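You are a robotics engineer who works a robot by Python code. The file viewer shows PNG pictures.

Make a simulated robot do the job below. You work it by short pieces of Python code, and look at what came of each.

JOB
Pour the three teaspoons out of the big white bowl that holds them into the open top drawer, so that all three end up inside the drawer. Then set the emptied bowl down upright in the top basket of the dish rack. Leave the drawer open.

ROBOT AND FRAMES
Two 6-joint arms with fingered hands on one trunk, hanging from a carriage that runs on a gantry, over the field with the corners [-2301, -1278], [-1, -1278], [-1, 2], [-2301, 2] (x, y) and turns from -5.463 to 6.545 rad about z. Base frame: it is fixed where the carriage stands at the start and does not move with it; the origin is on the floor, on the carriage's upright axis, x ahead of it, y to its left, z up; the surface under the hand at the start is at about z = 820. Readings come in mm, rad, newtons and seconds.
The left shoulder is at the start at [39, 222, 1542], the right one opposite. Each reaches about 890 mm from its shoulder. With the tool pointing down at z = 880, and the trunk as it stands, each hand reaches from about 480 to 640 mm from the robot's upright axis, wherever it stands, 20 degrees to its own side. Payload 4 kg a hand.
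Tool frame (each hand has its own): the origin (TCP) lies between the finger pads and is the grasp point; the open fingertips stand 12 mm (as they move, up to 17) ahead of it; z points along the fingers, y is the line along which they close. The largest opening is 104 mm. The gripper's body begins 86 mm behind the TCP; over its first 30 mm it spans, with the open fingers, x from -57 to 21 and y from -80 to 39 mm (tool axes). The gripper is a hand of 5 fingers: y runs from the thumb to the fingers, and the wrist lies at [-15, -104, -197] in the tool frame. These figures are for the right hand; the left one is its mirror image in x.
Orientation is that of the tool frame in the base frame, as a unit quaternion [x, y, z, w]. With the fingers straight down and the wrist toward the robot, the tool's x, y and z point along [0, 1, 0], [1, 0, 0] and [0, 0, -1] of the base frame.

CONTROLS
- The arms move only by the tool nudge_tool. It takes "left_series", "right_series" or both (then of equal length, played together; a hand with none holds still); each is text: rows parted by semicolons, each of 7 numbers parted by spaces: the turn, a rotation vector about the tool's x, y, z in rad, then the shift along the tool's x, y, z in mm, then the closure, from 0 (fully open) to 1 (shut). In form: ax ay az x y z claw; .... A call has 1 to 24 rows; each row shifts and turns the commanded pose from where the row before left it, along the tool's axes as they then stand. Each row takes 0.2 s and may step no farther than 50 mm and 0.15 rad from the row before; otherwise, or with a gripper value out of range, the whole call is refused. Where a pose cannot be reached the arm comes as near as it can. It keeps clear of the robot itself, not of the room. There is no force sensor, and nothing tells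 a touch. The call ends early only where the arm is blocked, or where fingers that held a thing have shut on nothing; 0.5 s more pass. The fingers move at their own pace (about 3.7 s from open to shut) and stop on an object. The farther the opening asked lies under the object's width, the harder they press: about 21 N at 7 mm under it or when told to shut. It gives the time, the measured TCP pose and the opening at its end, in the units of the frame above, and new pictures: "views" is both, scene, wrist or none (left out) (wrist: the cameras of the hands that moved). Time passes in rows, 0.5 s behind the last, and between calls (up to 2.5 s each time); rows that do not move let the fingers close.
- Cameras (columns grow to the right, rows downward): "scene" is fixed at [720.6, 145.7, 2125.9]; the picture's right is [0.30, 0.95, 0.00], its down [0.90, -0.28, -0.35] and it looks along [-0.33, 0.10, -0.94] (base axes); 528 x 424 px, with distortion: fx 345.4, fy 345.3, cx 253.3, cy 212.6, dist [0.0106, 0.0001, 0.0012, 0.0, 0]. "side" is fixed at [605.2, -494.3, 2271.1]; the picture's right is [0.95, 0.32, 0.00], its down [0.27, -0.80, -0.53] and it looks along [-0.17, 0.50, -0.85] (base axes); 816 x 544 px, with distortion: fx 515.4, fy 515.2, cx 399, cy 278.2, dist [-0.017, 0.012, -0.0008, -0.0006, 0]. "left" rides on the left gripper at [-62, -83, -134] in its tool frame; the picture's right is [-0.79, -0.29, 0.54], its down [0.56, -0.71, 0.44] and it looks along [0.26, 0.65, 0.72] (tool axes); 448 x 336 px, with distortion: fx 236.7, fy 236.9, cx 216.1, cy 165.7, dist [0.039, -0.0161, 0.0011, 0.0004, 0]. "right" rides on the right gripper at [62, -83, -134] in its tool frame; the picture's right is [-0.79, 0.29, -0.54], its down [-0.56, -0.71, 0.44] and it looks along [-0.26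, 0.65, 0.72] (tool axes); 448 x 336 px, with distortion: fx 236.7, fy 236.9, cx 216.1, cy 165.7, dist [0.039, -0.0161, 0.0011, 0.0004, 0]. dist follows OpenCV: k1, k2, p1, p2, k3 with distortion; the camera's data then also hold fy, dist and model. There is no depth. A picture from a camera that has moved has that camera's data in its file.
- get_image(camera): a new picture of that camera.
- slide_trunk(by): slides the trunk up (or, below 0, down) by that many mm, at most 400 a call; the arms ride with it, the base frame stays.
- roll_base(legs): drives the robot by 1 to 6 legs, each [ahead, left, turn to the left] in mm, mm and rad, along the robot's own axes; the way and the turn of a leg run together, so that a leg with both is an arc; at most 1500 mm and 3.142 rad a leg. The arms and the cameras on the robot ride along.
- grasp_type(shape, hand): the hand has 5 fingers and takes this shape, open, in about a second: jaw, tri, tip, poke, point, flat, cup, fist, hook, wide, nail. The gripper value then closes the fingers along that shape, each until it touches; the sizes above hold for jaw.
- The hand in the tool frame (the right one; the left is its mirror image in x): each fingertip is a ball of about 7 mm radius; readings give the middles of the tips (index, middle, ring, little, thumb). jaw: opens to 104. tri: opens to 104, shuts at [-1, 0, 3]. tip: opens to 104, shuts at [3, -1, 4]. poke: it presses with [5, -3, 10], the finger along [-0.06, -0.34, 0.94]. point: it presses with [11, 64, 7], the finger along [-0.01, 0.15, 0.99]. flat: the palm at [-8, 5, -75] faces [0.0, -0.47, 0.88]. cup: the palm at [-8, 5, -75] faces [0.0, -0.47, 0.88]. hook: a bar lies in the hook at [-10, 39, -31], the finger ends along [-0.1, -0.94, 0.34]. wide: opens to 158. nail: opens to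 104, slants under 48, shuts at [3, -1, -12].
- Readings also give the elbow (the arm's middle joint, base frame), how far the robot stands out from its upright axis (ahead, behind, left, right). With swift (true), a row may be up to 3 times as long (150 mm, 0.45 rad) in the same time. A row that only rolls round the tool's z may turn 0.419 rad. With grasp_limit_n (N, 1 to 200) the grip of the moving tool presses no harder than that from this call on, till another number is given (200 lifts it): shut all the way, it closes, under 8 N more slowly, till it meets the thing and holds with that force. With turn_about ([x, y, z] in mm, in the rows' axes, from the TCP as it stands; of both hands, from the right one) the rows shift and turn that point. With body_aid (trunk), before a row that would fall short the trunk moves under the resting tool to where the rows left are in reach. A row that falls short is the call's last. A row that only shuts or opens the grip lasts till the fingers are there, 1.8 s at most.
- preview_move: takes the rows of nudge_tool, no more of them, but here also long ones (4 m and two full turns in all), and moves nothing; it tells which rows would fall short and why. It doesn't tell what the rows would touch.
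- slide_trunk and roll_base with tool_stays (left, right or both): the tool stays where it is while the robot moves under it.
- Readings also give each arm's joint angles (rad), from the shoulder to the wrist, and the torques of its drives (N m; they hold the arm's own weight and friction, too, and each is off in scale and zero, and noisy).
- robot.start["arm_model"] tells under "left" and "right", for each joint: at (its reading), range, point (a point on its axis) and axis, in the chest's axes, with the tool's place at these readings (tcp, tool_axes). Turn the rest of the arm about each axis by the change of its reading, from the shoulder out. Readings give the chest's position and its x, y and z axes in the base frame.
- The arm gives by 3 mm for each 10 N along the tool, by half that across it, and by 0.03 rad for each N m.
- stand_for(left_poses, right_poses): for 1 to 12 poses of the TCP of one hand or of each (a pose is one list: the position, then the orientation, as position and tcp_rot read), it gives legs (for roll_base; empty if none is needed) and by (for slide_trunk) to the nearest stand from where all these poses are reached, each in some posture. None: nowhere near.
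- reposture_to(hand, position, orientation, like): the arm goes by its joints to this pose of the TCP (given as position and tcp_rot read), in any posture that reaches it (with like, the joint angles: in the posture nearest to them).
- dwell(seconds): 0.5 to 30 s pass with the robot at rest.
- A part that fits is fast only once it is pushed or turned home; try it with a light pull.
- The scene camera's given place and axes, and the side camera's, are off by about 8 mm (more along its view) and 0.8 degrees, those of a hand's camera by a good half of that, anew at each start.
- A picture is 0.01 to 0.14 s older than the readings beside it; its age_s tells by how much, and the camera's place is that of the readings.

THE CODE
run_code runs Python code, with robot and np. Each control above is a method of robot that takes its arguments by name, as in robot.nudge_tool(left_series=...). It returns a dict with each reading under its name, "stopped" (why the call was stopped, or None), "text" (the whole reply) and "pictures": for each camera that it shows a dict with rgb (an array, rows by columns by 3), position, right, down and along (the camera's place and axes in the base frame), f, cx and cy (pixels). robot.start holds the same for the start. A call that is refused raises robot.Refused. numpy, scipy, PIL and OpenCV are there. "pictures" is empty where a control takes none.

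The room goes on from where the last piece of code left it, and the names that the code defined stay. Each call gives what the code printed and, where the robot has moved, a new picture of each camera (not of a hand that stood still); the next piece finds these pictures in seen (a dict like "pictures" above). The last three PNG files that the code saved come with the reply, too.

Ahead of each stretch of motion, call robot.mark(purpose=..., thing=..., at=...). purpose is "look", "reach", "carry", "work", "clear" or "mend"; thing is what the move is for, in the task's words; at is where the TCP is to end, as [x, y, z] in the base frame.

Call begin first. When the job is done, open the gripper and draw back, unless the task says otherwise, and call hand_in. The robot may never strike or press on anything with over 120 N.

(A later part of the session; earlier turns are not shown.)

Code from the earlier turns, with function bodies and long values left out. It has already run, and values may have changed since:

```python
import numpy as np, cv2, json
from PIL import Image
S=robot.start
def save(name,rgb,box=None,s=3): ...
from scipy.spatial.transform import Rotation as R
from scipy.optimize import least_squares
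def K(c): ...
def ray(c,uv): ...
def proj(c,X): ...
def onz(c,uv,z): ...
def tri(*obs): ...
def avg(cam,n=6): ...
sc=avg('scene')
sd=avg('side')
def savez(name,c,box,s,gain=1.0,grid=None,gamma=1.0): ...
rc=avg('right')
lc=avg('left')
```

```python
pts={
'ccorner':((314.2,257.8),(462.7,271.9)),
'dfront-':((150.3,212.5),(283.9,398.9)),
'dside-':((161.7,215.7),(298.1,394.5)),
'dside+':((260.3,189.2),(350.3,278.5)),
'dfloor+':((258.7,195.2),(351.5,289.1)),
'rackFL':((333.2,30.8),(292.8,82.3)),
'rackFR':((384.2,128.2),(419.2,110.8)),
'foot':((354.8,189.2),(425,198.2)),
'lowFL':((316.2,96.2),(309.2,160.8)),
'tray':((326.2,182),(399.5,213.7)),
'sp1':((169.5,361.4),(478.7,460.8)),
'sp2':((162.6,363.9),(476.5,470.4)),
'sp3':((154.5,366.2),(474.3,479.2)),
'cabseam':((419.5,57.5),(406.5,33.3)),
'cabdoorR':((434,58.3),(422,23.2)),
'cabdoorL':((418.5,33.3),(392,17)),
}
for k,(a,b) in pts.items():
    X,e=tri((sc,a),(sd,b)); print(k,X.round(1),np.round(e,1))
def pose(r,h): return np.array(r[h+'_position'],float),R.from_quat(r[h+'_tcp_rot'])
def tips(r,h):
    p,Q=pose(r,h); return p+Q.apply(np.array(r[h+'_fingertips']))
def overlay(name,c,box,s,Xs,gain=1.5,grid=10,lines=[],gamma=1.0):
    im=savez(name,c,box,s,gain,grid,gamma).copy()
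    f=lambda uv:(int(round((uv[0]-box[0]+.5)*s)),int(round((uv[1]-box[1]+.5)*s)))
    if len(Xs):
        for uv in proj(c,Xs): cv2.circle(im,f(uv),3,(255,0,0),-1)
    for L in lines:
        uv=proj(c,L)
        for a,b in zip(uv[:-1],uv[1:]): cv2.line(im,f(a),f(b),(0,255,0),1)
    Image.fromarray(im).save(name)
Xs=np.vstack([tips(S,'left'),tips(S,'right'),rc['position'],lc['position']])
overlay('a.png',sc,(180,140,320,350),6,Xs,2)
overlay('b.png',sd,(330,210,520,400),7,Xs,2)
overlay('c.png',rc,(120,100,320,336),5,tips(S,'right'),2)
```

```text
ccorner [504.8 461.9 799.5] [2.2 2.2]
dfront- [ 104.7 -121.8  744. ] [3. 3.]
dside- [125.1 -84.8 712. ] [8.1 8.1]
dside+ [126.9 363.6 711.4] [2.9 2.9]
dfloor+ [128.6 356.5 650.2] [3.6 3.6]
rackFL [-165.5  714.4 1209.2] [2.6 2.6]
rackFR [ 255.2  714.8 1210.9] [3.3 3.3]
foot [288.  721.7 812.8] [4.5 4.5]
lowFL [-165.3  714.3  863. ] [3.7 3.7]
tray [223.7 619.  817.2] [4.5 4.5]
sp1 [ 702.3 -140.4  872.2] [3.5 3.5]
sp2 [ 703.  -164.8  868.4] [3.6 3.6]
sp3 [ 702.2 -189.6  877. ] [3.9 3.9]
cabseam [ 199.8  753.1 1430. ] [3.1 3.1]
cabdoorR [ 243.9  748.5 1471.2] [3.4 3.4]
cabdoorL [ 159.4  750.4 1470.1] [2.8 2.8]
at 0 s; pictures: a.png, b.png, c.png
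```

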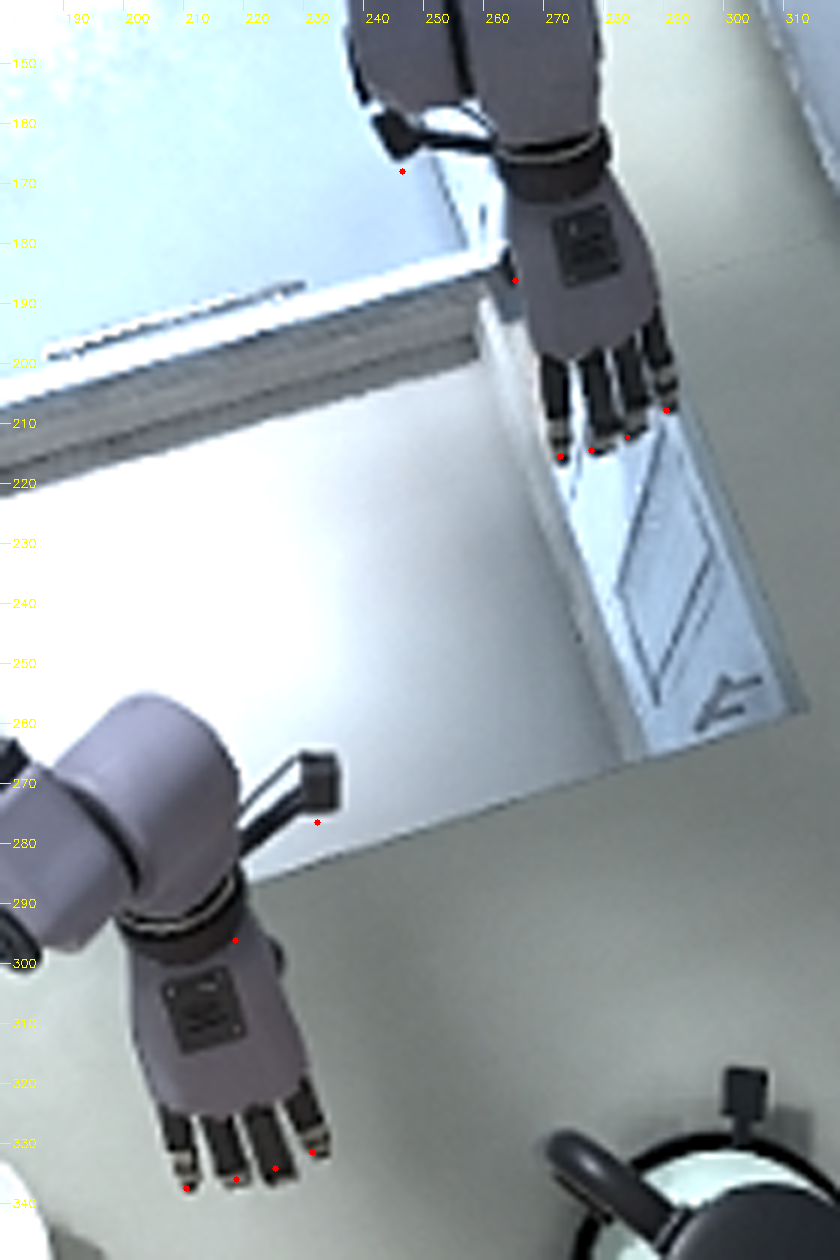

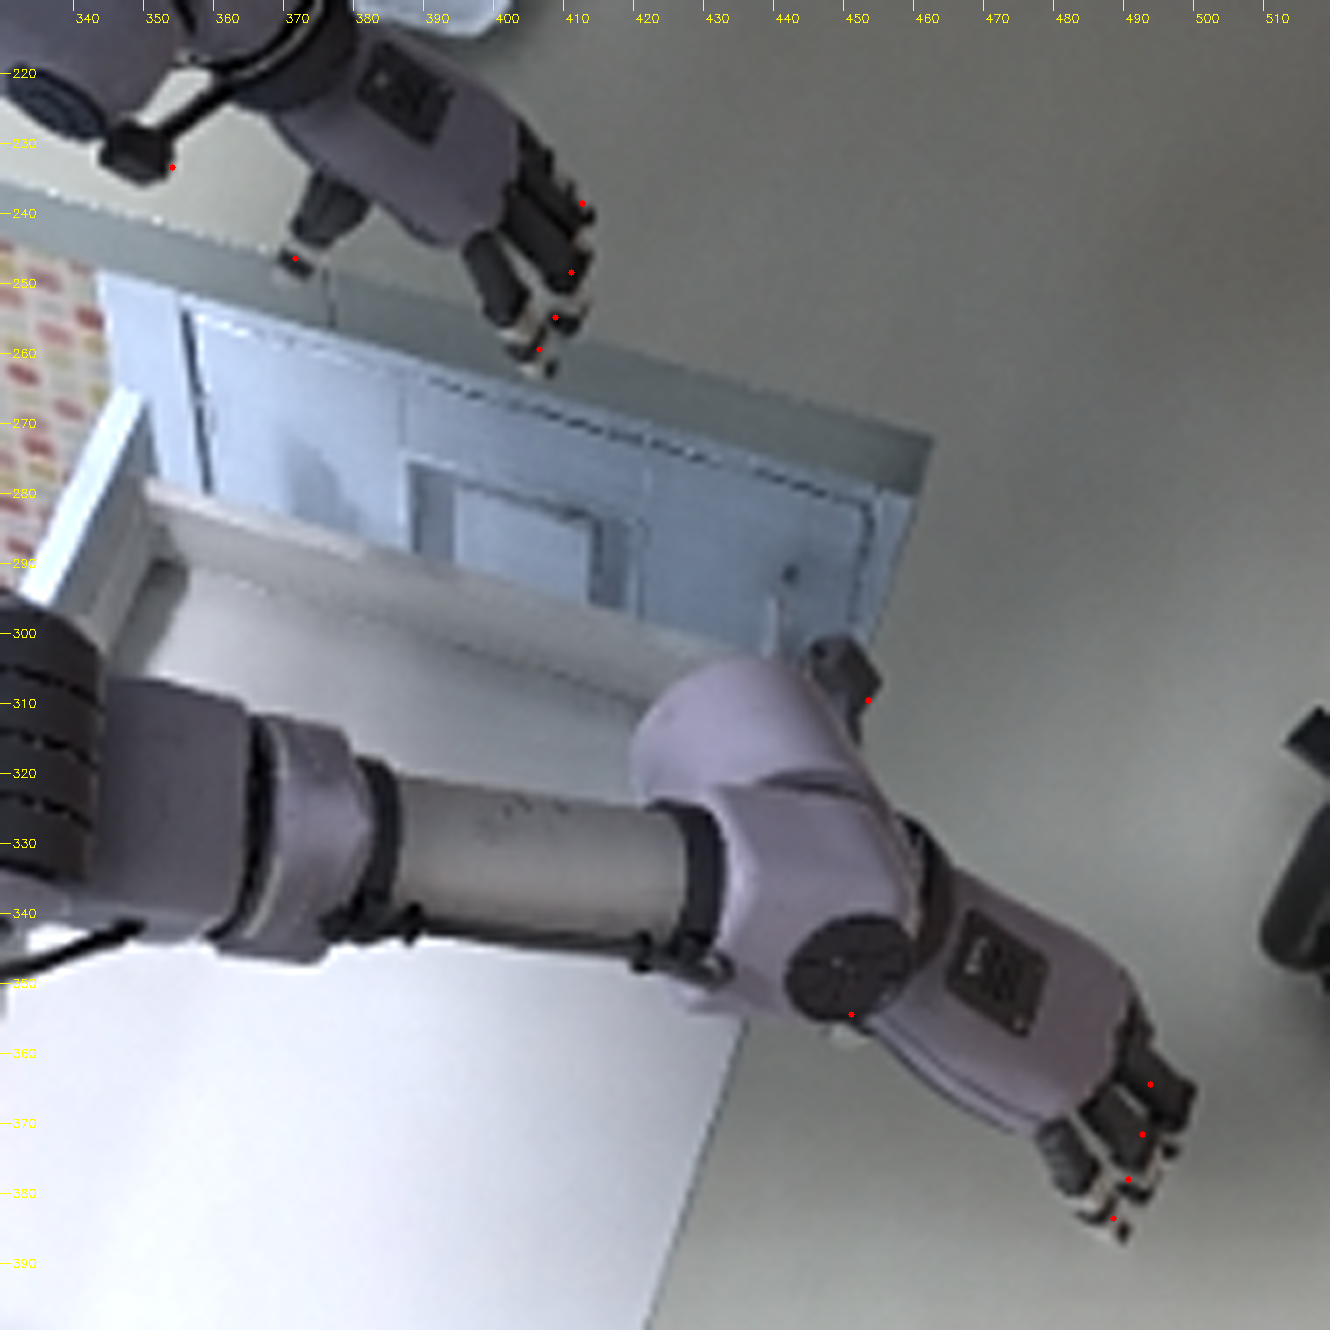

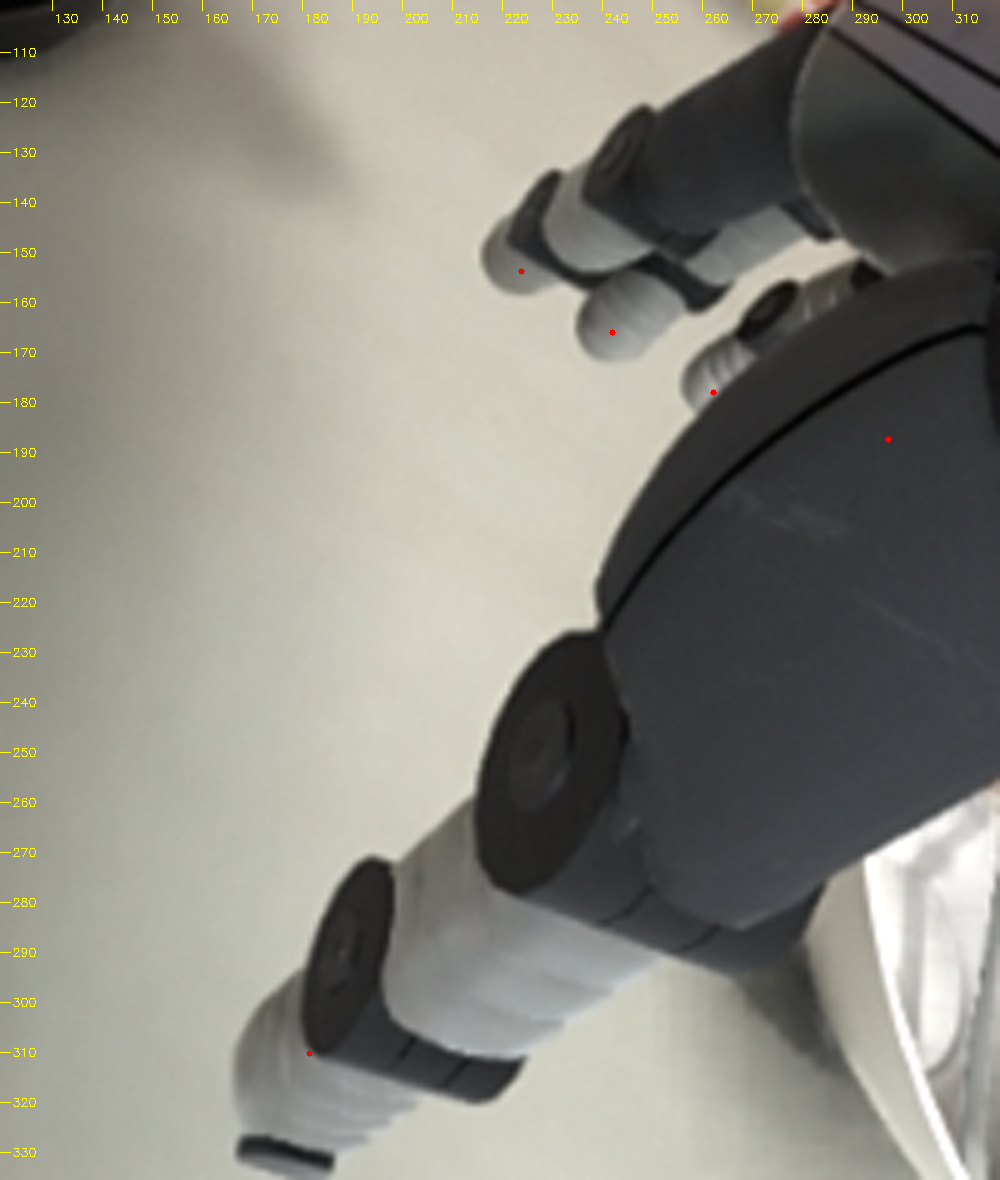

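```python
from scipy.ndimage import map_coordinates
def rimpts(c,cen,r0,r1,n=60):
    g=np.asarray(c['rgb'],float).mean(2); out=[]
    for a in np.linspace(0,2*np.pi,n,endpoint=False):
        rr=np.arange(r0,r1,0.1); xs=cen[0]+rr*np.cos(a); ys=cen[1]+rr*np.sin(a)
        v=map_coordinates(g,[ys,xs],order=3); d=np.gradient(v); i=np.argmin(d); out.append((xs[i],ys[i]))
    return np.array(out)
rs=rimpts(sc,(159,357),25,36); rd=rimpts(sd,(467.8,466.8),33,43)
rr_=np.array([(878,822),(886,865),(900,915),(915,960),(932,1003),(1160,895),(1170,950),(1174,1000)])/3-.5
rr_[:5]=np.array([(863,880),(874,960),(895,1040),(925,1120),(953,1175)])/5+np.array([119.5,99.5])
def adj(c,p):
    c=dict(c); Q=R.from_rotvec(p[3:6])
    c['position']=np.array(c['position'])+p[:3]
    for k in('right','down','along'): c[k]=Q.apply(np.array(c[k]))
    return c
tl,tr=tips(S,'left'),tips(S,'right')
known=[(0,tl[0],(272.6,214.3)),(0,tl[3],(290.7,206)),(0,tr[3],(210.9,336)),(0,tr[0],(232,330)),
(1,tl[4],(371,248)),(1,tl[0],(405.7,261.3)),(1,tr[3],(488,385)),(1,tr[4],(450.3,356.2)),
(2,tr[0],(223.5,151)),(2,tr[1],(242.3,164.3)),(2,tr[2],(263,176.5))]
obs={k:[(0,a),(1,b)] for k,(a,b) in pts.items() if k!='dside-'}
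obs['sp3'].append((2,(343.2,277.8))); obs['sp2'].append((2,(327.8,270.2)))
names=list(obs)
X0=np.array([tri((sc,pts[k][0]),(sd,pts[k][1]))[0] for k in names])
def res(p,verbose=False):
    cs=[adj(sc,p[:6]),adj(sd,p[6:12]),adj(rc,p[12:18])]
    b=p[18:22]; X=p[22:].reshape(-1,3); r=[]
    for i,(s,a) in enumerate([(6,.01),(6,.01),(3,.006)]):
        r+=list(p[6*i:6*i+3]/s)+list(p[6*i+3:6*i+6]/a)
    for i,Xk,uv in known: r+=list((proj(cs[i],Xk)[0]-uv)/(1.0 if i<2 else 1.5))
    for k,x in zip(names,X):
        for i,uv in obs[k]: r+=list((proj(cs[i],x)[0]-uv)/0.7)
    for c,uvs,w in((cs[0],rs[::3],1.5),(cs[1],rd[::3],1.5),(cs[2],rr_,1.5)):
        for uv in uvs: r.append((np.linalg.norm(onz(c,uv,b[2])[:2]-b[:2])-b[3])/w)
    r.append((X[names.index('ccorner')][2]-820)/4); r.append((X[names.index('foot')][2]-821)/4)
    r.append((X[names.index('rackFL')][2]-X[names.index('rackFR')][2])/2)
    return np.array(r)
sol=least_squares(res,np.r_[np.zeros(18),680,-165,910,100,X0.ravel()],x_scale='jac',loss='soft_l1')
p=sol.x; print(p[:18].round(4)); print('bowl',p[18:22].round(1), sol.cost)
cov=np.linalg.inv(sol.jac.T@sol.jac); print(np.sqrt(np.diag(cov))[18:22])
for k,x in zip(names,p[22:].reshape(-1,3)): print(k,x.round(1))
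cal={'scene':p[:6],'side':p[6:12]}
SC,SD,RC=adj(sc,p[:6]),adj(sd,p[6:12]),adj(rc,p[12:18])
def circ(c,r,n=60): 
    a=np.linspace(0,2*np.pi,n); return np.array(c)+np.stack([r*np.cos(a),r*np.sin(a),0*a],1)
B=p[18:22]
L=[circ(B[:3],B[3]),circ([B[0],B[1],828],35)]
overlay('a.png',SC,(110,305,220,415),8,[],lines=L)
overlay('b.png',SD,(415,415,535,525),8,[],lines=L)
overlay('c.png',RC,(240,210,420,336),6,[],lines=L)
```

```text
[ 3.7261e+00 -1.9482e+00  7.9190e-01 -5.0000e-04 -6.0000e-04 -2.8000e-03
 -2.5013e+00  2.0871e+00 -4.1310e-01  2.1000e-03  4.0000e-04 -3.6000e-03
  1.6453e+00 -3.3564e+00 -2.6811e+00  7.0000e-03  1.6000e-03  3.2000e-03]
bowl [ 677.1 -164.3  904.6   94.8] 7.349491675181614
[1.62551707 1.53301362 2.24378972 0.40001264]
ccorner [509.6 455.5 819.2]
dfront- [ 110.9 -119.2  758.8]
dside+ [134.4 361.5 726.8]
dfloor+ [136.3 354.4 666.6]
rackFL [-156.1  711.3 1217.7]
rackFR [ 261.1  711.8 1217.8]
foot [293.8 718.9 821.8]
lowFL [-154.8  710.6  875.4]
tray [231.2 614.2 831.2]
sp1 [ 702.9 -139.4  885.2]
sp2 [ 703.  -163.9  881.2]
sp3 [ 702.4 -188.3  887.6]
cabseam [ 205.3  751.2 1434.5]
cabdoorR [ 248.9  747.1 1475. ]
cabdoorL [ 164.9  749.  1474.1]
at 0 s; pictures: a.png, b.png, c.png
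```

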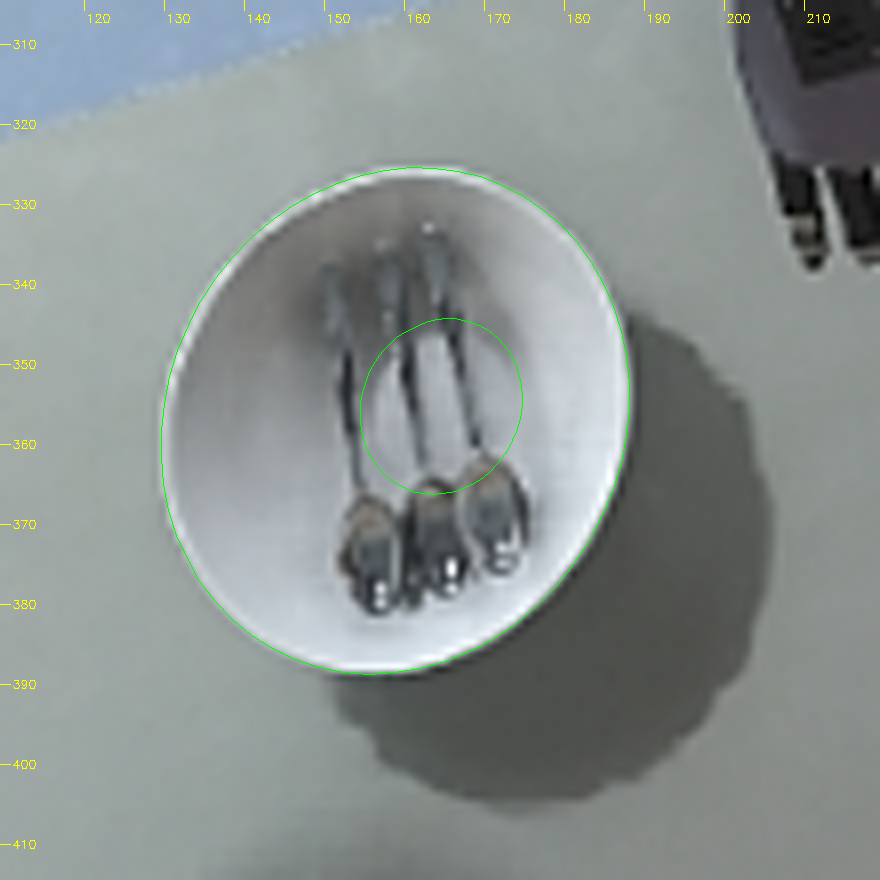

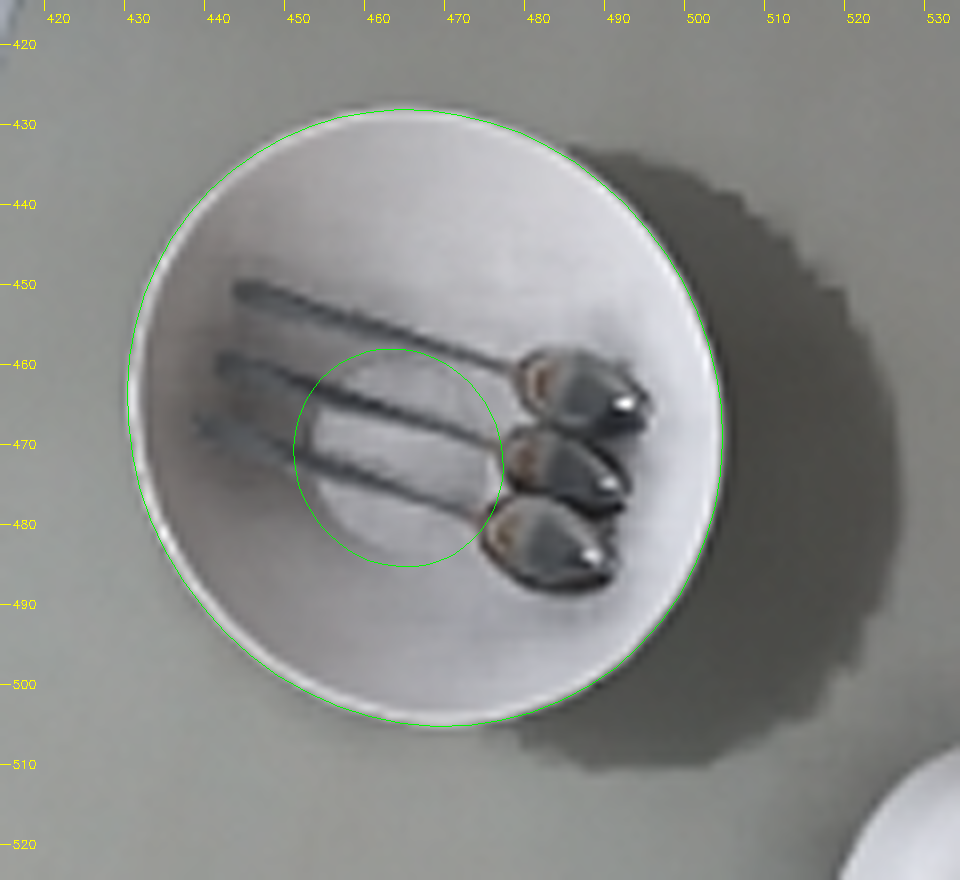

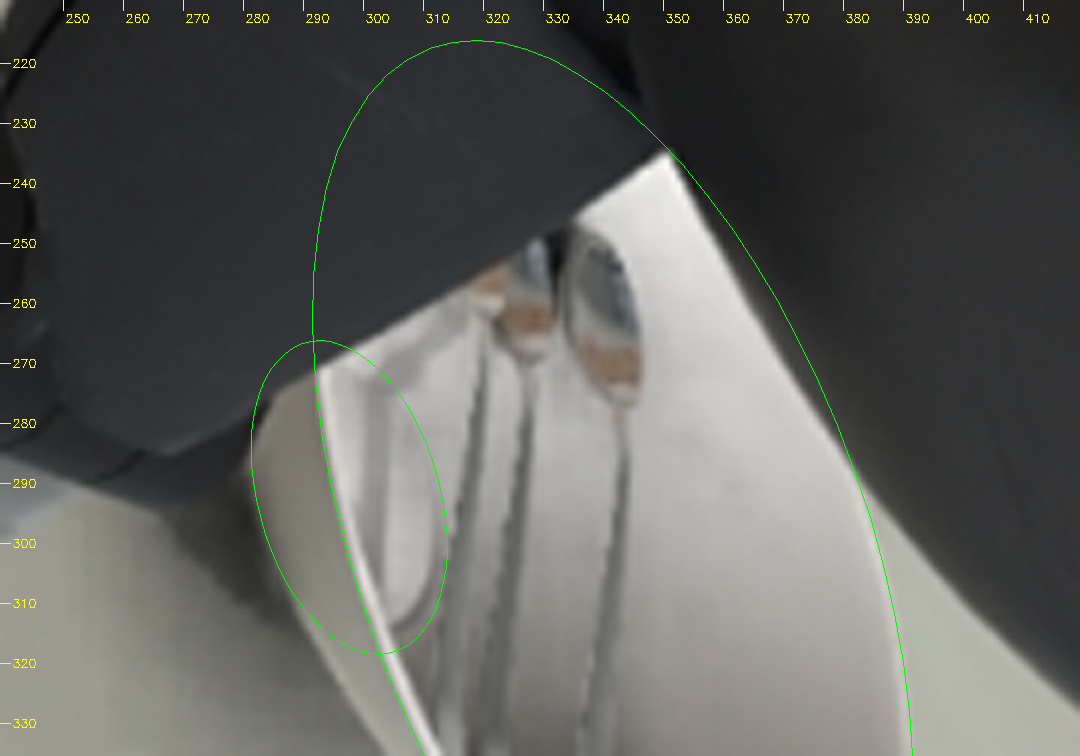

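```python
def T(a,b): 
    X,e=tri((SC,a),(SD,b)); return X.round(1),np.round(e[0],1)
f1=lambda x,y:(x/9+109.5,y/9+304.5); f2=lambda x,y:(x/9+414.5,y/9+414.5)
for n,a,b in [('h1',(483,252),(262,322)),('h2',(430,270),(243,405)),('h3',(370,295),(220,478)),('t1',(572,645),(732,465)),('t2',(505,668),(710,555)),('t3',(430,692),(693,640))]:
    X,e=T(f1(*a),f2(*b)); print(n,X,e,np.linalg.norm(X[:2]-B[:2]).round(1))
g1=lambda x,y:(x/6+279.5,y/6-.5); g2=lambda x,y:(x/6+274.5,y/6-.5)
print('mid wire left',T(g1(597,250),g2(300,420)))
print('front wire left',T(g1(455,280),g2(228,512)))
print('back wire left',T(g1(735,222),g2(365,325)))
# long wires: intersect viewing planes
def plane(c,a,b):
    o,d=ray(c,a);_,e=ray(c,b);n=np.cross(d,e);n/=np.linalg.norm(n);return n,n@o
def line_at_x(l1,l2,x):
    (n1,d1),(n2,d2)=l1,l2
    return np.linalg.solve(np.array([n1,n2,[1,0,0]]),[d1,d2,x]).round(1)
for x in(-100,200):
    print('mid',line_at_x(plane(SC,g1(605,265),g1(845,690)),plane(SD,g2(330,428),g2(915,555)),x))
    print('front',line_at_x(plane(SC,g1(460,288),g1(703,738)),plane(SD,g2(255,518),g2(830,645)),x))
    print('cab',line_at_x(plane(SC,g1(660,55),g1(1198,925)),plane(SD,g2(0,52),g2(1198,290)),x))
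print('kettle knob',T((941/3-.5,1085/3-.5),(1143/2-.5,609/2-.5)))
print('kettle handle',T((822/3-.5,995/3-.5),(1040/2-.5,660/2-.5)))
print('teapot handle',T((540/3-.5,1266/3-.5),(1097/2-.5,972/2-.5)), onz(SD,(557,533),950))
for uv in[(1130,1150),]: pass
for uv in[(805,75),(838,140),(928,120)]: print('small bowls',onz(SC,(uv[0]/3,uv[1]/3),890).round())
print('counter edge',onz(SC,(52/3,1057/3),820).round(),onz(SD,(750/2,1086/2),820).round(),onz(SD,(250,215),820).round())
print('wall',onz(SD,(654,184),820).round(),onz(SD,(452,138),820).round())
for uv in[(365,325),(960,460),(228,512)]: print(onz(SD,g2(*uv),1135).round())
# bowl silhouette in right cam
sil=np.array([(275,395),(247,450),(250,510),(268,570),(300,625),(340,690),(380,752)])/6+np.array([239.5,209.5])
for uv in sil:
    print([ (z,int(np.linalg.norm(onz(RC,uv,z)[:2]-B[:2]))) for z in range(820,910,10)])
# finger joints in tool frame
pr,Qr=pose(S,'right')
def ontoolx(c,uv,x,p,Q):
    o,d=ray(c,uv);o=Q.inv().apply(o-p);d=Q.inv().apply(d);return (o+d*(x-o[0])/d[0]).round(1)
for n,uv,x in[('tip',(223.5,151),10.5),('dip',(226.5,141),18),('pip',(243,130),19),('tIP',(189,290),10),('tMCP',(229,251),13)]: print(n,ontoolx(RC,uv,x,pr,Qr))
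```

```text
h1 [ 608.5 -141.6  880.6] 0.5 72.2
h2 [ 609.  -164.   872.9] 1.4 68.1
h3 [ 609.7 -186.6  875.1] 0.1 71.0
t1 [ 748.9 -138.3  883.8] 0.5 76.3
t2 [ 749.  -163.7  880.6] 0.5 71.9
t3 [ 748.6 -189.2  887.9] 0.2 75.7
mid wire left (array([-146.7,  915.8, 1124.1]), np.float64(1.5))
front wire left (array([-147.9,  818.3, 1129.7]), np.float64(2.8))
back wire left (array([-143.9, 1010.5, 1123.3]), np.float64(3.0))
mid [-100.   910.  1129.3]
front [-100.   809.5 1140.3]
cab [-100.   758.3 1425.8]
mid [ 200.   903.  1135.8]
front [ 200.   806.7 1144.3]
cab [ 200.   758.3 1426.6]
kettle knob (array([ 826.4,  288. , 1065.5]), np.float64(0.6))
kettle handle (array([717.3, 211.4, 988.8]), np.float64(0.3))
teapot handle (array([ 880.9, -145.1,  895.1]), np.float64(2.0)) [ 910.12028845 -256.21252159  950.        ]
small bowls [-599.  635.  890.]
small bowls [-457.  642.  890.]
small bowls [-453.  788.  890.]
counter edge [ 512. -653.  820.] [ 509. -402.  820.] [-278.  445.  820.]
wall [1090. 1064.  820.] [ 305. 1056.  820.]
[-140.  999. 1135.]
[ 232.  992. 1135.]
[-147.  815. 1135.]
[(820, 25), (830, 31), (840, 40), (850, 49), (860, 59), (870, 69), (880, 79), (890, 90), (900, 101)]
[(820, 28), (830, 38), (840, 48), (850, 58), (860, 68), (870, 79), (880, 89), (890, 99), (900, 110)]
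[(820, 29), (830, 39), (840, 50), (850, 60), (860, 70), (870, 81), (880, 91), (890, 101), (900, 112)]
[(820, 31), (830, 40), (840, 50), (850, 59), (860, 70), (870, 80), (880, 90), (890, 100), (900, 110)]
[(820, 33), (830, 40), (840, 48), (850, 57), (860, 66), (870, 76), (880, 86), (890, 96), (900, 106)]
[(820, 42), (830, 45), (840, 50), (850, 57), (860, 65), (870, 73), (880, 83), (890, 92), (900, 102)]
[(820, 54), (830, 54), (840, 56), (850, 60), (860, 66), (870, 73), (880, 81), (890, 90), (900, 99)]
tip [10.5 58.8  3.7]
dip [ 18.   49.9 -15.2]
pip [ 19.   40.3 -39.8]
tIP [ 10.  -53.5 -22.2]
tMCP [ 13.  -42.4 -52.7]
at 0 s; pictures: none, as the robot has not moved
```

```python
AM=S['arm_model']
def fk(q,h='right'):
    m=AM[h]; Rm=np.eye(3); t=np.zeros(3); P_=[];A_=[]
    for i in range(7):
        a=np.array(m['axis'][i]); p0=np.array(m['point'][i])
        P_.append(Rm@p0+t); A_.append(Rm@a)
        if np.linalg.norm(a)<.5: continue
        Ri=R.from_rotvec(a/np.linalg.norm(a)*(q[i]-m['at'][i])).as_matrix()
        t=Rm@(p0-Ri@p0)+t; Rm=Rm@Ri
    return Rm@np.array(m['tcp'])+t, Rm@np.array(m['tool_axes']).T, np.array(P_),np.array(A_)
IDX=[0,1,3,4,5,6]
def ik(pw,Qw,chest,q0,h='right'):
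    cp,psi=chest; Z=R.from_euler('z',psi)
    pt=Z.inv().apply(np.array(pw)-cp); Rt=(Z.inv()*Qw)
    rg=np.array(AM[h]['range'])[IDX]
    def f(x):
        q=np.zeros(7);q[IDX]=x;p_,R_,_,_=fk(q,h)
        return np.r_[p_-pt,200*(R.from_matrix(R_)*Rt.inv()).as_rotvec()]
    s=least_squares(f,np.clip(np.array(q0)[IDX],rg[:,0]+1e-4,rg[:,1]-1e-4),bounds=(rg[:,0],rg[:,1]))
    q=np.zeros(7);q[IDX]=s.x
    _,_,P_,A_=fk(q,h)
    return q,np.linalg.norm(s.fun),Z.apply(P_)+cp,Z.apply(A_)
Q0=R.from_quat([.70711,.70711,0,0])
def ori(hd,al,roll=0):  # heading, tilt of tool z from straight down toward heading
    return R.from_euler('z',hd,degrees=True)*R.from_euler('x',roll,degrees=True)*R.from_euler('y',-al,degrees=True)*Q0
def chest_of(r):
    ax=np.array(r['chest axes']); return np.array(r['chest position'],float),np.arctan2(ax[0][1],ax[0][0])
q0=np.array(S['right_joint angles'])
_,_,P_,A_=fk(q0); W=P_[5]+S['chest position']
cap=T((180,295),(451,348))[0]; print('cap',cap,(cap-W)@A_[5],np.linalg.norm(cap-W))
print('elbow cap',T((122,182),(321,342)))
from scipy.spatial.transform import Slerp
def sim(keys,q,n=6,show=2):
    for a,b in zip(keys[:-1],keys[1:]):
        for i in range(1,n+1):
            k=np.array(a[1:],float)+(np.array(b[1:],float)-np.array(a[1:],float))*i/n
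            q,e,P_,A_=ik(k[:3],ori(k[3],k[4]),(np.array([k[5],k[6],k[7]]),np.radians(k[8])),q)
            if i%(n//show)==0 or e>1: print(b[0],i,q[IDX].round(2),'e',round(e,1),'el',P_[3].round(),'wr',P_[5].round(),'cap',(P_[5]-100*A_[5]).round())
    return q
st=(0,-200,1373,45)
keys=[('s',617,78,981,0,0,0,0,1543,0),('base',617,78,981,0,0,0,-200,1543,45),('trunk',617,78,981,0,0,*st),
('mid',610,-200,985,45,25,*st),('pre',630,-264,930,65,43,*st),('g',645,-232,875,65,43,*st),('lift',630,-232,940,65,43,*st),('over',300,0,920,70,43,*st),('pour',310,60,870,70,-70,*st),('up',280,80,1050,75,43,*st),('up2',250,200,1310,75,43,*st),
('rack',60,560,1310,90,43,0,0,1373,90),('in',60,820,1190,90,30,0,0,1373,90)]
sim(keys,q0)
```

```text
.]
trunk 1 [ 1.06 -0.02  0.03  2.44  0.86 -1.92] e 36.8 el [ 404. -102. 1372.] wr [ 536.  106. 1168.] cap [ 612.   74. 1224.]
trunk 2 [ 1.1  -0.02  0.03  2.46  0.94 -1.96] e 47.7 el [ 407.  -97. 1358.] wr [ 544.  120. 1167.] cap [ 619.   85. 1223.]
trunk 3 [ 1.15 -0.03  0.03  2.49  1.01 -2.  ] e 57.4 el [ 410.  -92. 1345.] wr [ 552.  133. 1167.] cap [ 626.   94. 1222.]
trunk 4 [ 1.2  -0.03  0.03  2.51  1.09 -2.04] e 66.0 el [ 413.  -88. 1332.] wr [ 560.  143. 1167.] cap [ 633.  102. 1222.]
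trunk 5 [ 1.25 -0.03  0.03  2.53  1.16 -2.08] e 73.5 el [ 416.  -85. 1320.] wr [ 568.  153. 1169.] cap [ 639.  108. 1223.]
trunk 6 [ 1.29 -0.03  0.03  2.55  1.22 -2.12] e 80.0 el [ 418.  -82. 1308.] wr [ 575.  161. 1171.] cap [ 645.  113. 1224.]
mid 1 [ 1.28  0.01  0.03  2.56  1.21 -2.27] e 117.0 el [ 429.  -94. 1303.] wr [ 595.  140. 1162.] cap [ 663.   90. 1215.]
mid 2 [ 1.27  0.09  0.03  2.64  1.18 -2.47] e 153.9 el [ 445. -113. 1299.] wr [ 628.  107. 1157.] cap [ 693.   50. 1206.]
mid 3 [ 1.25  0.21  0.03  2.86  1.13 -2.81] e 188.6 el [ 470. -148. 1295.] wr [ 678.   51. 1159.] cap [ 736.  -24. 1192.]
mid 4 [ 1.23  0.26  0.03  2.86  1.12 -2.94] e 221.6 el [ 477. -163. 1290.] wr [ 694.   22. 1150.] cap [ 749.  -54. 1184.]
mid 5 [ 1.2   0.31  0.03  2.86  1.09 -3.  ] e 254.9 el [ 484. -180. 1284.] wr [ 709.   -9. 1137.] cap [ 760.  -86. 1173.]
mid 6 [ 1.17  0.36  0.03  2.86  1.04 -3.  ] e 289.6 el [ 490. -198. 1275.] wr [ 721.  -44. 1119.] cap [ 769. -122. 1158.]
pre 1 [ 1.13  0.37  0.03  2.86  0.94 -3.  ] e 299.7 el [ 489. -204. 1263.] wr [ 717.  -58. 1096.] cap [ 765. -135. 1136.]
pre 2 [ 1.07  0.39  0.03  2.86  0.79 -3.  ] e 309.2 el [ 486. -213. 1247.] wr [ 709.  -76. 1066.] cap [ 758. -153. 1108.]
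pre 3 [ 0.56  0.79  0.03  2.35 -1.6  -2.03] e 134.5 el [ 467. -392. 1183.] wr [ 657. -470.  936.] cap [ 714. -481. 1017.]
pre 4 [ 0.53  0.79  0.03  2.4  -1.62 -2.08] e 116.6 el [ 463. -398. 1178.] wr [ 648. -480.  930.] cap [ 706. -493. 1010.]
pre 5 [ 0.5   0.79  0.03  2.43 -1.65 -2.12] e 98.3 el [ 460. -403. 1175.] wr [ 641. -489.  925.] cap [ 699. -503. 1005.]
pre 6 [ 0.47  0.8   0.03  2.45 -1.67 -2.16] e 79.7 el [ 457. -407. 1173.] wr [ 634. -497.  922.] cap [ 693. -513. 1002.]
g 1 [ 0.47  0.78  0.03  2.45 -1.65 -2.17] e 75.3 el [ 456. -403. 1170.] wr [ 632. -490.  917.] cap [ 691. -505.  996.]
g 2 [ 0.48  0.77  0.03  2.45 -1.62 -2.18] e 70.7 el [ 454. -400. 1167.] wr [ 629. -482.  912.] cap [ 689. -498.  990.]
g 3 [ 0.48  0.76  0.03  2.45 -1.59 -2.2 ] e 66.1 el [ 453. -396. 1164.] wr [ 626. -475.  907.] cap [ 687. -491.  984.]
g 4 [ 0.48  0.74  0.03  2.45 -1.57 -2.21] e 61.4 el [ 452. -392. 1162.] wr [ 624. -467.  902.] cap [ 685. -484.  979.]
g 5 [ 0.48  0.73  0.03  2.44 -1.54 -2.22] e 56.6 el [ 451. -388. 1159.] wr [ 621. -460.  897.] cap [ 683. -476.  974.]
g 6 [ 0.48  0.71  0.03  2.44 -1.51 -2.24] e 51.8 el [ 450. -384. 1157.] wr [ 618. -452.  893.] cap [ 682. -469.  969.]
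lift 1 [ 0.49  0.72  0.03  2.44 -1.54 -2.22] e 58.1 el [ 452. -385. 1159.] wr [ 623. -455.  897.] cap [ 685. -471.  974.]
lift 2 [ 0.5   0.73  0.03  2.43 -1.56 -2.21] e 64.4 el [ 454. -387. 1162.] wr [ 627. -457.  902.] cap [ 689. -473.  979.]
lift 3 [ 0.5   0.74  0.03  2.43 -1.59 -2.19] e 70.7 el [ 456. -388. 1165.] wr [ 632. -459.  907.] cap [ 692. -475.  985.]
lift 4 [ 0.51  0.75  0.03  2.42 -1.61 -2.18] e 76.9 el [ 458. -389. 1168.] wr [ 636. -461.  912.] cap [ 696. -477.  991.]
lift 5 [ 0.52  0.76  0.03  2.42 -1.63 -2.16] e 83.1 el [ 460. -390. 1172.] wr [ 641. -463.  917.] cap [ 700. -479.  997.]
lift 6 [ 0.53  0.77  0.03  2.41 -1.66 -2.14] e 89.2 el [ 462. -391. 1175.] wr [ 646. -465.  923.] cap [ 704. -481. 1003.]
over 1 [ 0.49  0.67  0.03  2.46 -1.72 -2.22] e 115.6 el [ 447. -373. 1151.] wr [ 612. -428.  882.] cap [ 677. -448.  956.]
over 2 [ 0.45  0.57  0.03  2.51 -1.77 -2.32] e 138.2 el [ 426. -351. 1125.] wr [ 567. -386.  840.] cap [ 638. -409.  907.]
over 3 [ 0.41  0.44  0.03  2.56 -1.8  -2.44] e 156.3 el [ 398. -327. 1100.] wr [ 510. -338.  801.] cap [ 587. -365.  857.]
over 4 [ 0.36  0.31  0.03  2.61 -1.81 -2.59] e 168.9 el [ 363. -301. 1077.] wr [ 438. -286.  767.] cap [ 522. -318.  811.]
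over 5 [ 0.32  0.16  0.03  2.67 -1.8  -2.76] e 175.2 el [ 320. -274. 1060.] wr [ 354. -233.  745.] cap [ 443. -268.  774.]
over 6 [ 0.27  0.01  0.03  2.73 -1.77 -2.95] e 174.8 el [ 273. -246. 1049.] wr [ 262. -180.  737.] cap [ 354. -217.  750.]
pour 1 [ 0.31  0.03  0.03  2.62 -1.57 -2.85] e 216.3 el [ 288. -241. 1055.] wr [ 289. -175.  742.] cap [ 383. -204.  761.]
pour 2 [ 0.99 -0.3   0.03  0.2  -1.16 -0.39] e 230.8 el [ 320.  -51. 1219.] wr [ 469.  147. 1020.] cap [ 393.  203. 1053.]
pour 3 [ 0.98 -0.4   0.03 -0.11 -1.29 -0.08] e 175.5 el [ 288.  -37. 1221.] wr [ 419.  184. 1037.] cap [ 328.  222. 1049.]
pour 4 [ 0.97 -0.4   0.03 -0.13 -1.41 -0.03] e 119.7 el [ 288.  -37. 1220.] wr [ 419.  184. 1036.] cap [ 327.  221. 1047.]
pour 5 [ 0.96 -0.4   0.03 -0.14 -1.52  0.01] e 65.9 el [ 287.  -38. 1217.] wr [ 417.  182. 1032.] cap [ 325.  219. 1043.]
pour 6 [ 0.95 -0.4   0.03 -0.14 -1.63  0.05] e 28.9 el [ 286.  -39. 1214.] wr [ 415.  180. 1027.] cap [ 322.  217. 1038.]
up 1 [ 1.01 -0.4   0.03 -0.09 -1.56 -0.  ] e 71.0 el [ 292.  -33. 1230.] wr [ 427.  191. 1053.] cap [ 335.  230. 1066.]
up 2 [ 1.07 -0.4   0.03 -0.02 -1.49 -0.07] e 124.7 el [ 297.  -28. 1246.] wr [ 438.  202. 1080.] cap [ 348.  242. 1097.]
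up 3 [ 1.12 -0.4   0.03  0.07 -1.42 -0.17] e 178.1 el [ 302.  -23. 1263.] wr [ 447.  212. 1108.] cap [ 360.  254. 1131.]
up 4 [ 1.18 -0.4   0.03  0.19 -1.35 -0.29] e 229.9 el [ 306.  -19. 1281.] wr [ 455.  221. 1135.] cap [ 370.  264. 1167.]
up 5 [ 0.66  0.02  0.03  2.17 -1.54 -2.31] e 268.9 el [ 358. -168. 1121.] wr [434. -52. 831.] cap [518. -47. 885.]
up 6 [ 0.47 -0.13  0.03  2.67 -1.78 -2.92] e 239.0 el [ 282. -171. 1082.] wr [280. -38. 791.] cap [374. -69. 803.]
up2 1 [ 0.52 -0.19  0.03  2.71 -1.78 -2.97] e 258.1 el [ 276. -146. 1094.] wr [269.  10. 816.] cap [364. -22. 823.]
up2 2 [ 0.58 -0.26  0.03  2.75 -1.76 -3.  ] e 274.9 el [ 270. -121. 1111.] wr [258.  59. 847.] cap [353.  27. 850.]
up2 3 [ 0.65 -0.31  0.03  2.77 -1.72 -3.  ] e 289.2 el [ 268.  -97. 1131.] wr [256. 106. 885.] cap [352.  75. 885.]
up2 4 [ 0.74 -0.37  0.03  2.8  -1.67 -3.  ] e 300.8 el [ 266.  -73. 1155.] wr [254. 151. 929.] cap [350. 122. 928.]
up2 5 [ 0.84 -0.4   0.03  2.8  -1.61 -3.  ] e 309.7 el [ 271.  -54. 1183.] wr [266. 189. 977.] cap [362. 162. 977.]
up2 6 [ 0.98 -0.4   0.03  2.74 -1.5  -2.88] e 316.2 el [ 288.  -37. 1220.] wr [ 302.  223. 1036.] cap [ 398.  199. 1049.]
rack 1 [ 0.95 -0.4   0.03  2.86 -1.53 -3.  ] e 317.3 el [ 262.   29. 1212.] wr [ 238.  288. 1029.] cap [ 336.  270. 1030.]
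rack 2 [ 0.96 -0.37  0.03  2.86 -1.52 -3.  ] e 318.1 el [ 245.   95. 1214.] wr [ 198.  351. 1031.] cap [ 298.  344. 1034.]
rack 3 [ 0.98 -0.31  0.03  2.86 -1.51 -3.  ] e 318.7 el [ 234.  159. 1216.] wr [ 173.  412. 1032.] cap [ 273.  413. 1039.]
rack 4 [ 1.01 -0.25  0.03  2.86 -1.49 -3.  ] e 318.7 el [ 222.  224. 1220.] wr [ 150.  474. 1036.] cap [ 249.  482. 1048.]
rack 5 [ 1.04 -0.17  0.03  2.86 -1.45 -2.94] e 318.0 el [ 210.  290. 1226.] wr [ 131.  538. 1044.] cap [ 228.  553. 1060.]
rack 6 [ 1.07 -0.08  0.03  2.86 -1.41 -2.87] e 316.6 el [ 195.  355. 1233.] wr [ 111.  604. 1054.] cap [ 207.  623. 1075.]
in 1 [ 1.1  -0.08  0.03  2.86 -1.2  -2.84] e 289.0 el [ 197.  360. 1246.] wr [ 114.  616. 1076.] cap [ 209.  634. 1098.]
in 2 [ 1.19 -0.09  0.03  2.86 -0.8  -2.83] e 258.3 el [ 191.  370. 1275.] wr [ 103.  639. 1130.] cap [ 199.  656. 1152.]
in 3 [ 1.7  -0.31  0.03  2.57  1.05 -2.59] e 145.7 el [ 117.  361. 1444.] wr [ -28.  645. 1427.] cap [  53.  662. 1483.]
in 4 [ 1.64 -0.25  0.03  2.64  0.87 -2.65] e 113.1 el [ 136.  370. 1425.] wr [   5.  660. 1395.] cap [  91.  677. 1444.]
in 5 [ 1.57 -0.2   0.03  2.7   0.69 -2.7 ] e 77.4 el [ 153.  377. 1404.] wr [  34.  670. 1359.] cap [ 123.  687. 1402.]
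in 6 [ 1.51 -0.17  0.03  2.76  0.52 -2.74] e 38.8 el [ 166.  381. 1384.] wr [  58.  675. 1324.] cap [ 150.  691. 1361.]
at 0 s; pictures: none, as the robot has not moved
```

```python
for a in (0.03,.1,.2,.25,.3,.4,.6,.8,1,1.5,2,2.5):
    q=q0.copy();q[3]=a;_,_,P_,_=fk(q);print(a,np.linalg.norm(P_[5]-P_[1]).round(1),end='; ')
_,_,P_,A_=fk(q0); W=P_[5]+S['chest position']
print('\ncap',cap,(cap-W)@A_[5],np.linalg.norm(cap-W))
import copy
AM=copy.deepcopy(S['arm_model']); AM['right']['range'][3][0]=0.27
sim(keys,q0)
```

```text
0.03 657.5; 0.1 660.4; 0.2 663.1; 0.25 663.8; 0.3 664.1; 0.4 663.6; 0.6 657.5; 0.8 644.8; 1 625.8; 1.5 551.7; 2 443.9; 2.5 309.5; 
cap [ 561.7   -4.8 1210.9] -87.50941511922055 87.59500390952266
base 1 [ 0.86 -0.33  0.27  2.42  0.65 -2.35] e 8.7 el [ 318. -105. 1352.] wr [ 521.   70. 1176.] cap [ 578.   -0. 1219.]
base 2 [ 0.87 -0.28  0.27  2.42  0.71 -2.26] e 14.6 el [ 336. -111. 1353.] wr [ 526.   76. 1175.] cap [ 588.   13. 1221.]
base 3 [ 0.88 -0.22  0.27  2.42  0.76 -2.17] e 19.5 el [ 351. -115. 1353.] wr [ 529.   82. 1173.] cap [ 595.   26. 1223.]
base 4 [ 0.89 -0.16  0.27  2.43  0.8  -2.1 ] e 23.5 el [ 365. -119. 1353.] wr [ 530.   88. 1172.] cap [ 600.   38. 1224.]
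base 5 [ 0.9  -0.09  0.27  2.46  0.85 -2.04] e 26.8 el [ 377. -121. 1353.] wr [ 531.   92. 1170.] cap [ 603.   48. 1224.]
base 6 [ 0.9  -0.01  0.27  2.49  0.88 -1.99] e 29.3 el [ 387. -123. 1353.] wr [ 532.   96. 1169.] cap [ 605.   57. 1225.]
trunk 1 [ 0.94 -0.01  0.27  2.51  0.97 -2.03] e 41.2 el [ 392. -116. 1338.] wr [ 541.  111. 1167.] cap [ 613.   69. 1222.]
trunk 2 [ 0.99 -0.02  0.27  2.53  1.05 -2.06] e 51.9 el [ 397. -109. 1323.] wr [ 550.  124. 1167.] cap [ 621.   79. 1221.]
trunk 3 [ 1.04 -0.02  0.27  2.54  1.12 -2.1 ] e 61.5 el [ 401. -104. 1310.] wr [ 558.  136. 1167.] cap [ 628.   89. 1220.]
trunk 4 [ 1.09 -0.02  0.27  2.56  1.2  -2.14] e 69.9 el [ 406.  -98. 1296.] wr [ 566.  147. 1168.] cap [ 635.   97. 1221.]
trunk 5 [ 1.13 -0.02  0.27  2.57  1.27 -2.17] e 77.3 el [ 410.  -94. 1283.] wr [ 574.  156. 1169.] cap [ 641.  103. 1222.]
trunk 6 [ 1.18 -0.02  0.27  2.59  1.34 -2.2 ] e 83.7 el [ 413.  -90. 1270.] wr [ 581.  163. 1172.] cap [ 647.  109. 1223.]
mid 1 [ 1.17  0.03  0.27  2.61  1.32 -2.36] e 120.6 el [ 425. -104. 1266.] wr [ 604.  140. 1164.] cap [ 668.   83. 1215.]
mid 2 [ 0.25  0.2   1.85  2.86  1.41 -2.62] e 19.4 el [ 314. -297. 1054.] wr [ 475.  -42. 1156.] cap [ 525. -118. 1198.]
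mid 3 [ 0.09  0.29  1.98  2.86  1.29 -2.62] e 40.8 el [ 298. -356. 1047.] wr [ 450.  -90. 1134.] cap [ 499. -161. 1185.]
mid 4 [-0.13  0.47  2.09  2.86  1.05 -2.44] e 59.0 el [ 290. -448. 1066.] wr [ 428. -162. 1099.] cap [ 477. -219. 1165.]
mid 5 [-0.52  1.22  2.12  2.86  0.59 -1.62] e 44.9 el [ 392. -581. 1255.] wr [ 468. -313. 1100.] cap [ 502. -296. 1193.]
mid 6 [-0.63  1.48  2.1   2.86  0.53 -1.42] e 0.5 el [ 433. -567. 1331.] wr [ 495. -337. 1120.] cap [ 517. -294. 1207.]
pre 3 [-0.77  1.33  1.99  1.9   0.4  -0.74] e 0.0 el [ 396. -592. 1292.] wr [ 519. -402. 1063.] cap [ 472. -342. 1127.]
pre 6 [-0.53  0.84  1.43  0.02  0.63  0.7 ] e 0.0 el [ 303. -574. 1159.] wr [ 554. -461. 1003.] cap [ 480. -439.  940.]
g 3 [-0.38  0.73  1.26 -0.2   0.69  0.81] e 0.0 el [ 299. -539. 1123.] wr [ 562. -445.  976.] cap [ 494. -428.  904.]
g 6 [-0.25  0.64  1.1  -0.34  0.77  0.85] e 0.0 el [ 303. -503. 1098.] wr [ 569. -429.  948.] cap [ 504. -413.  874.]
lift 3 [-0.37  0.71  1.29 -0.24  0.65  0.84] e 0.0 el [ 299. -535. 1119.] wr [ 562. -429.  981.] cap [ 496. -413.  908.]
lift 6 [-0.48  0.81  1.48 -0.06  0.54  0.75] e 0.0 el [ 303. -565. 1148.] wr [ 554. -429. 1013.] cap [ 483. -409.  946.]
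over 3 [-0.55  0.38  1.78 -0.74  0.35  1.  ] e 0.0 el [ 175. -519. 1085.] wr [ 398. -317. 1003.] cap [ 343. -309.  920.]
over 6 [-0.61 -0.24  1.8  -1.44  0.52  1.09] e 0.0 el [  10. -390. 1082.] wr [ 242. -203.  993.] cap [ 193. -202.  906.]
pour 2 [-0.34 -0.14  2.07 -2.86  1.09  2.55] e 7.4 el [  91. -354. 1042.] wr [ 282. -107. 1087.] cap [ 347. -172. 1046.]
pour 3 [-0.1  -0.08  1.93 -2.86  1.46  2.68] e 38.9 el [ 163. -314. 1029.] wr [ 339.  -63. 1100.] cap [ 410. -125. 1066.]
pour 4 [ 0.12 -0.06  1.68 -2.86  1.73  2.77] e 65.2 el [ 220. -264. 1035.] wr [ 393.   -8. 1097.] cap [ 465.  -70. 1064.]
pour 5 [ 0.33 -0.07  1.31 -2.86  1.89  2.86] e 88.5 el [ 270. -214. 1058.] wr [ 441.   51. 1072.] cap [ 510.  -13. 1039.]
pour 6 [ 0.64 -0.09  0.66 -2.86  1.87  2.94] e 107.2 el [ 327. -147. 1115.] wr [ 474.  115. 1024.] cap [539.  47. 991.]
up 1 [ 0.37 -0.09  1.31 -2.86  1.93  2.88] e 91.8 el [ 273. -200. 1065.] wr [ 441.   65. 1092.] cap [ 512.    3. 1057.]
up 2 [ 0.2  -0.11  1.7  -2.86  1.84  2.79] e 73.1 el [ 229. -234. 1044.] wr [ 398.   15. 1137.] cap [ 471.  -42. 1101.]
up 3 [ 0.03 -0.15  1.98 -2.86  1.65  2.69] e 52.1 el [ 177. -264. 1034.] wr [ 349.  -32. 1160.] cap [ 422.  -88. 1121.]
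up 4 [-0.18 -0.26  2.17 -2.86  1.36  2.52] e 26.8 el [ 102. -288. 1040.] wr [ 295.  -72. 1163.] cap [ 362. -128. 1114.]
up 5 [-0.38 -0.4   2.24 -2.74  1.05  2.25] e 2.4 el [  28. -297. 1067.] wr [ 255.  -98. 1156.] cap [ 305. -151. 1088.]
up 6 [-0.49 -0.4   2.14 -2.22  0.78  1.82] e 5.1 el [   5. -321. 1079.] wr [ 247. -130. 1123.] cap [ 266. -152. 1027.]
up2 1 [-0.38 -0.4   2.22 -2.36  0.92  2.03] e 18.7 el [  27. -298. 1068.] wr [ 261. -116. 1165.] cap [ 299. -140. 1075.]
up2 2 [-0.25 -0.4   2.28 -2.46  1.06  2.2 ] e 32.3 el [  56. -270. 1059.] wr [ 275. -102. 1206.] cap [ 327. -125. 1124.]
up2 3 [-0.1  -0.4   2.31 -2.54  1.2   2.35] e 45.3 el [  90. -235. 1055.] wr [ 288.  -88. 1248.] cap [ 352. -107. 1174.]
up2 4 [ 0.08 -0.4   2.31 -2.59  1.34  2.48] e 57.5 el [ 129. -196. 1059.] wr [ 300.  -72. 1291.] cap [ 374.  -88. 1225.]
up2 5 [ 0.26 -0.4   2.28 -2.63  1.46  2.6 ] e 68.4 el [ 170. -155. 1075.] wr [ 311.  -55. 1336.] cap [ 392.  -67. 1279.]
up2 6 [ 0.45 -0.4   2.22 -2.67  1.55  2.71] e 77.8 el [ 208. -117. 1101.] wr [ 320.  -36. 1383.] cap [ 407.  -45. 1334.]
rack 1 [ 0.44 -0.4   2.26 -2.75  1.54  2.73] e 72.2 el [ 194.  -59. 1100.] wr [ 293.   34. 1384.] cap [ 381.   28. 1337.]
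rack 2 [ 0.44 -0.4   2.28 -2.84  1.51  2.76] e 65.4 el [ 178.   -2. 1099.] wr [ 262.  102. 1384.] cap [ 352.   99. 1340.]
rack 3 [ 0.38 -0.4   2.3  -2.86  1.39  2.73] e 59.3 el [ 153.   37. 1090.] wr [ 228.  166. 1367.] cap [ 317.  170. 1321.]
rack 4 [ 0.29 -0.4   2.3  -2.86  1.2   2.68] e 59.6 el [ 127.   65. 1078.] wr [ 191.  224. 1342.] cap [ 278.  236. 1293.]
rack 5 [ 0.45 -0.17  2.27 -2.86  1.33  2.95] e 61.8 el [ 192.  159. 1081.] wr [ 182.  295. 1365.] cap [ 277.  315. 1339.]
rack 6 [ 0.49 -0.05  2.24 -2.86  1.31  3.  ] e 63.3 el [ 207.  230. 1085.] wr [ 156.  362. 1366.] cap [ 251.  389. 1351.]
in 1 [ 0.54 -0.04  2.08 -2.86  1.23  3.  ] e 61.5 el [ 209.  242. 1093.] wr [ 155.  407. 1356.] cap [ 250.  433. 1338.]
in 2 [ 0.59 -0.04  1.9  -2.86  1.15  3.  ] e 59.7 el [ 210.  257. 1105.] wr [ 154.  453. 1344.] cap [ 249.  477. 1325.]
in 3 [ 0.66 -0.04  1.7  -2.86  1.07  3.  ] e 57.8 el [ 211.  275. 1120.] wr [ 152.  500. 1333.] cap [ 247.  521. 1311.]
in 4 [ 0.74 -0.04  1.48 -2.86  0.96  2.98] e 55.5 el [ 209.  295. 1140.] wr [ 148.  546. 1320.] cap [ 243.  566. 1295.]
in 5 [ 0.85 -0.04  1.22 -2.86  0.85  2.95] e 52.4 el [ 208.  318. 1169.] wr [ 142.  593. 1307.] cap [ 237.  610. 1280.]
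in 6 [ 1.   -0.05  0.87 -2.86  0.69  2.93] e 47.6 el [ 206.  346. 1214.] wr [ 135.  642. 1295.] cap [ 230.  654. 1266.]
at 0 s; pictures: none, as the robot has not moved
```

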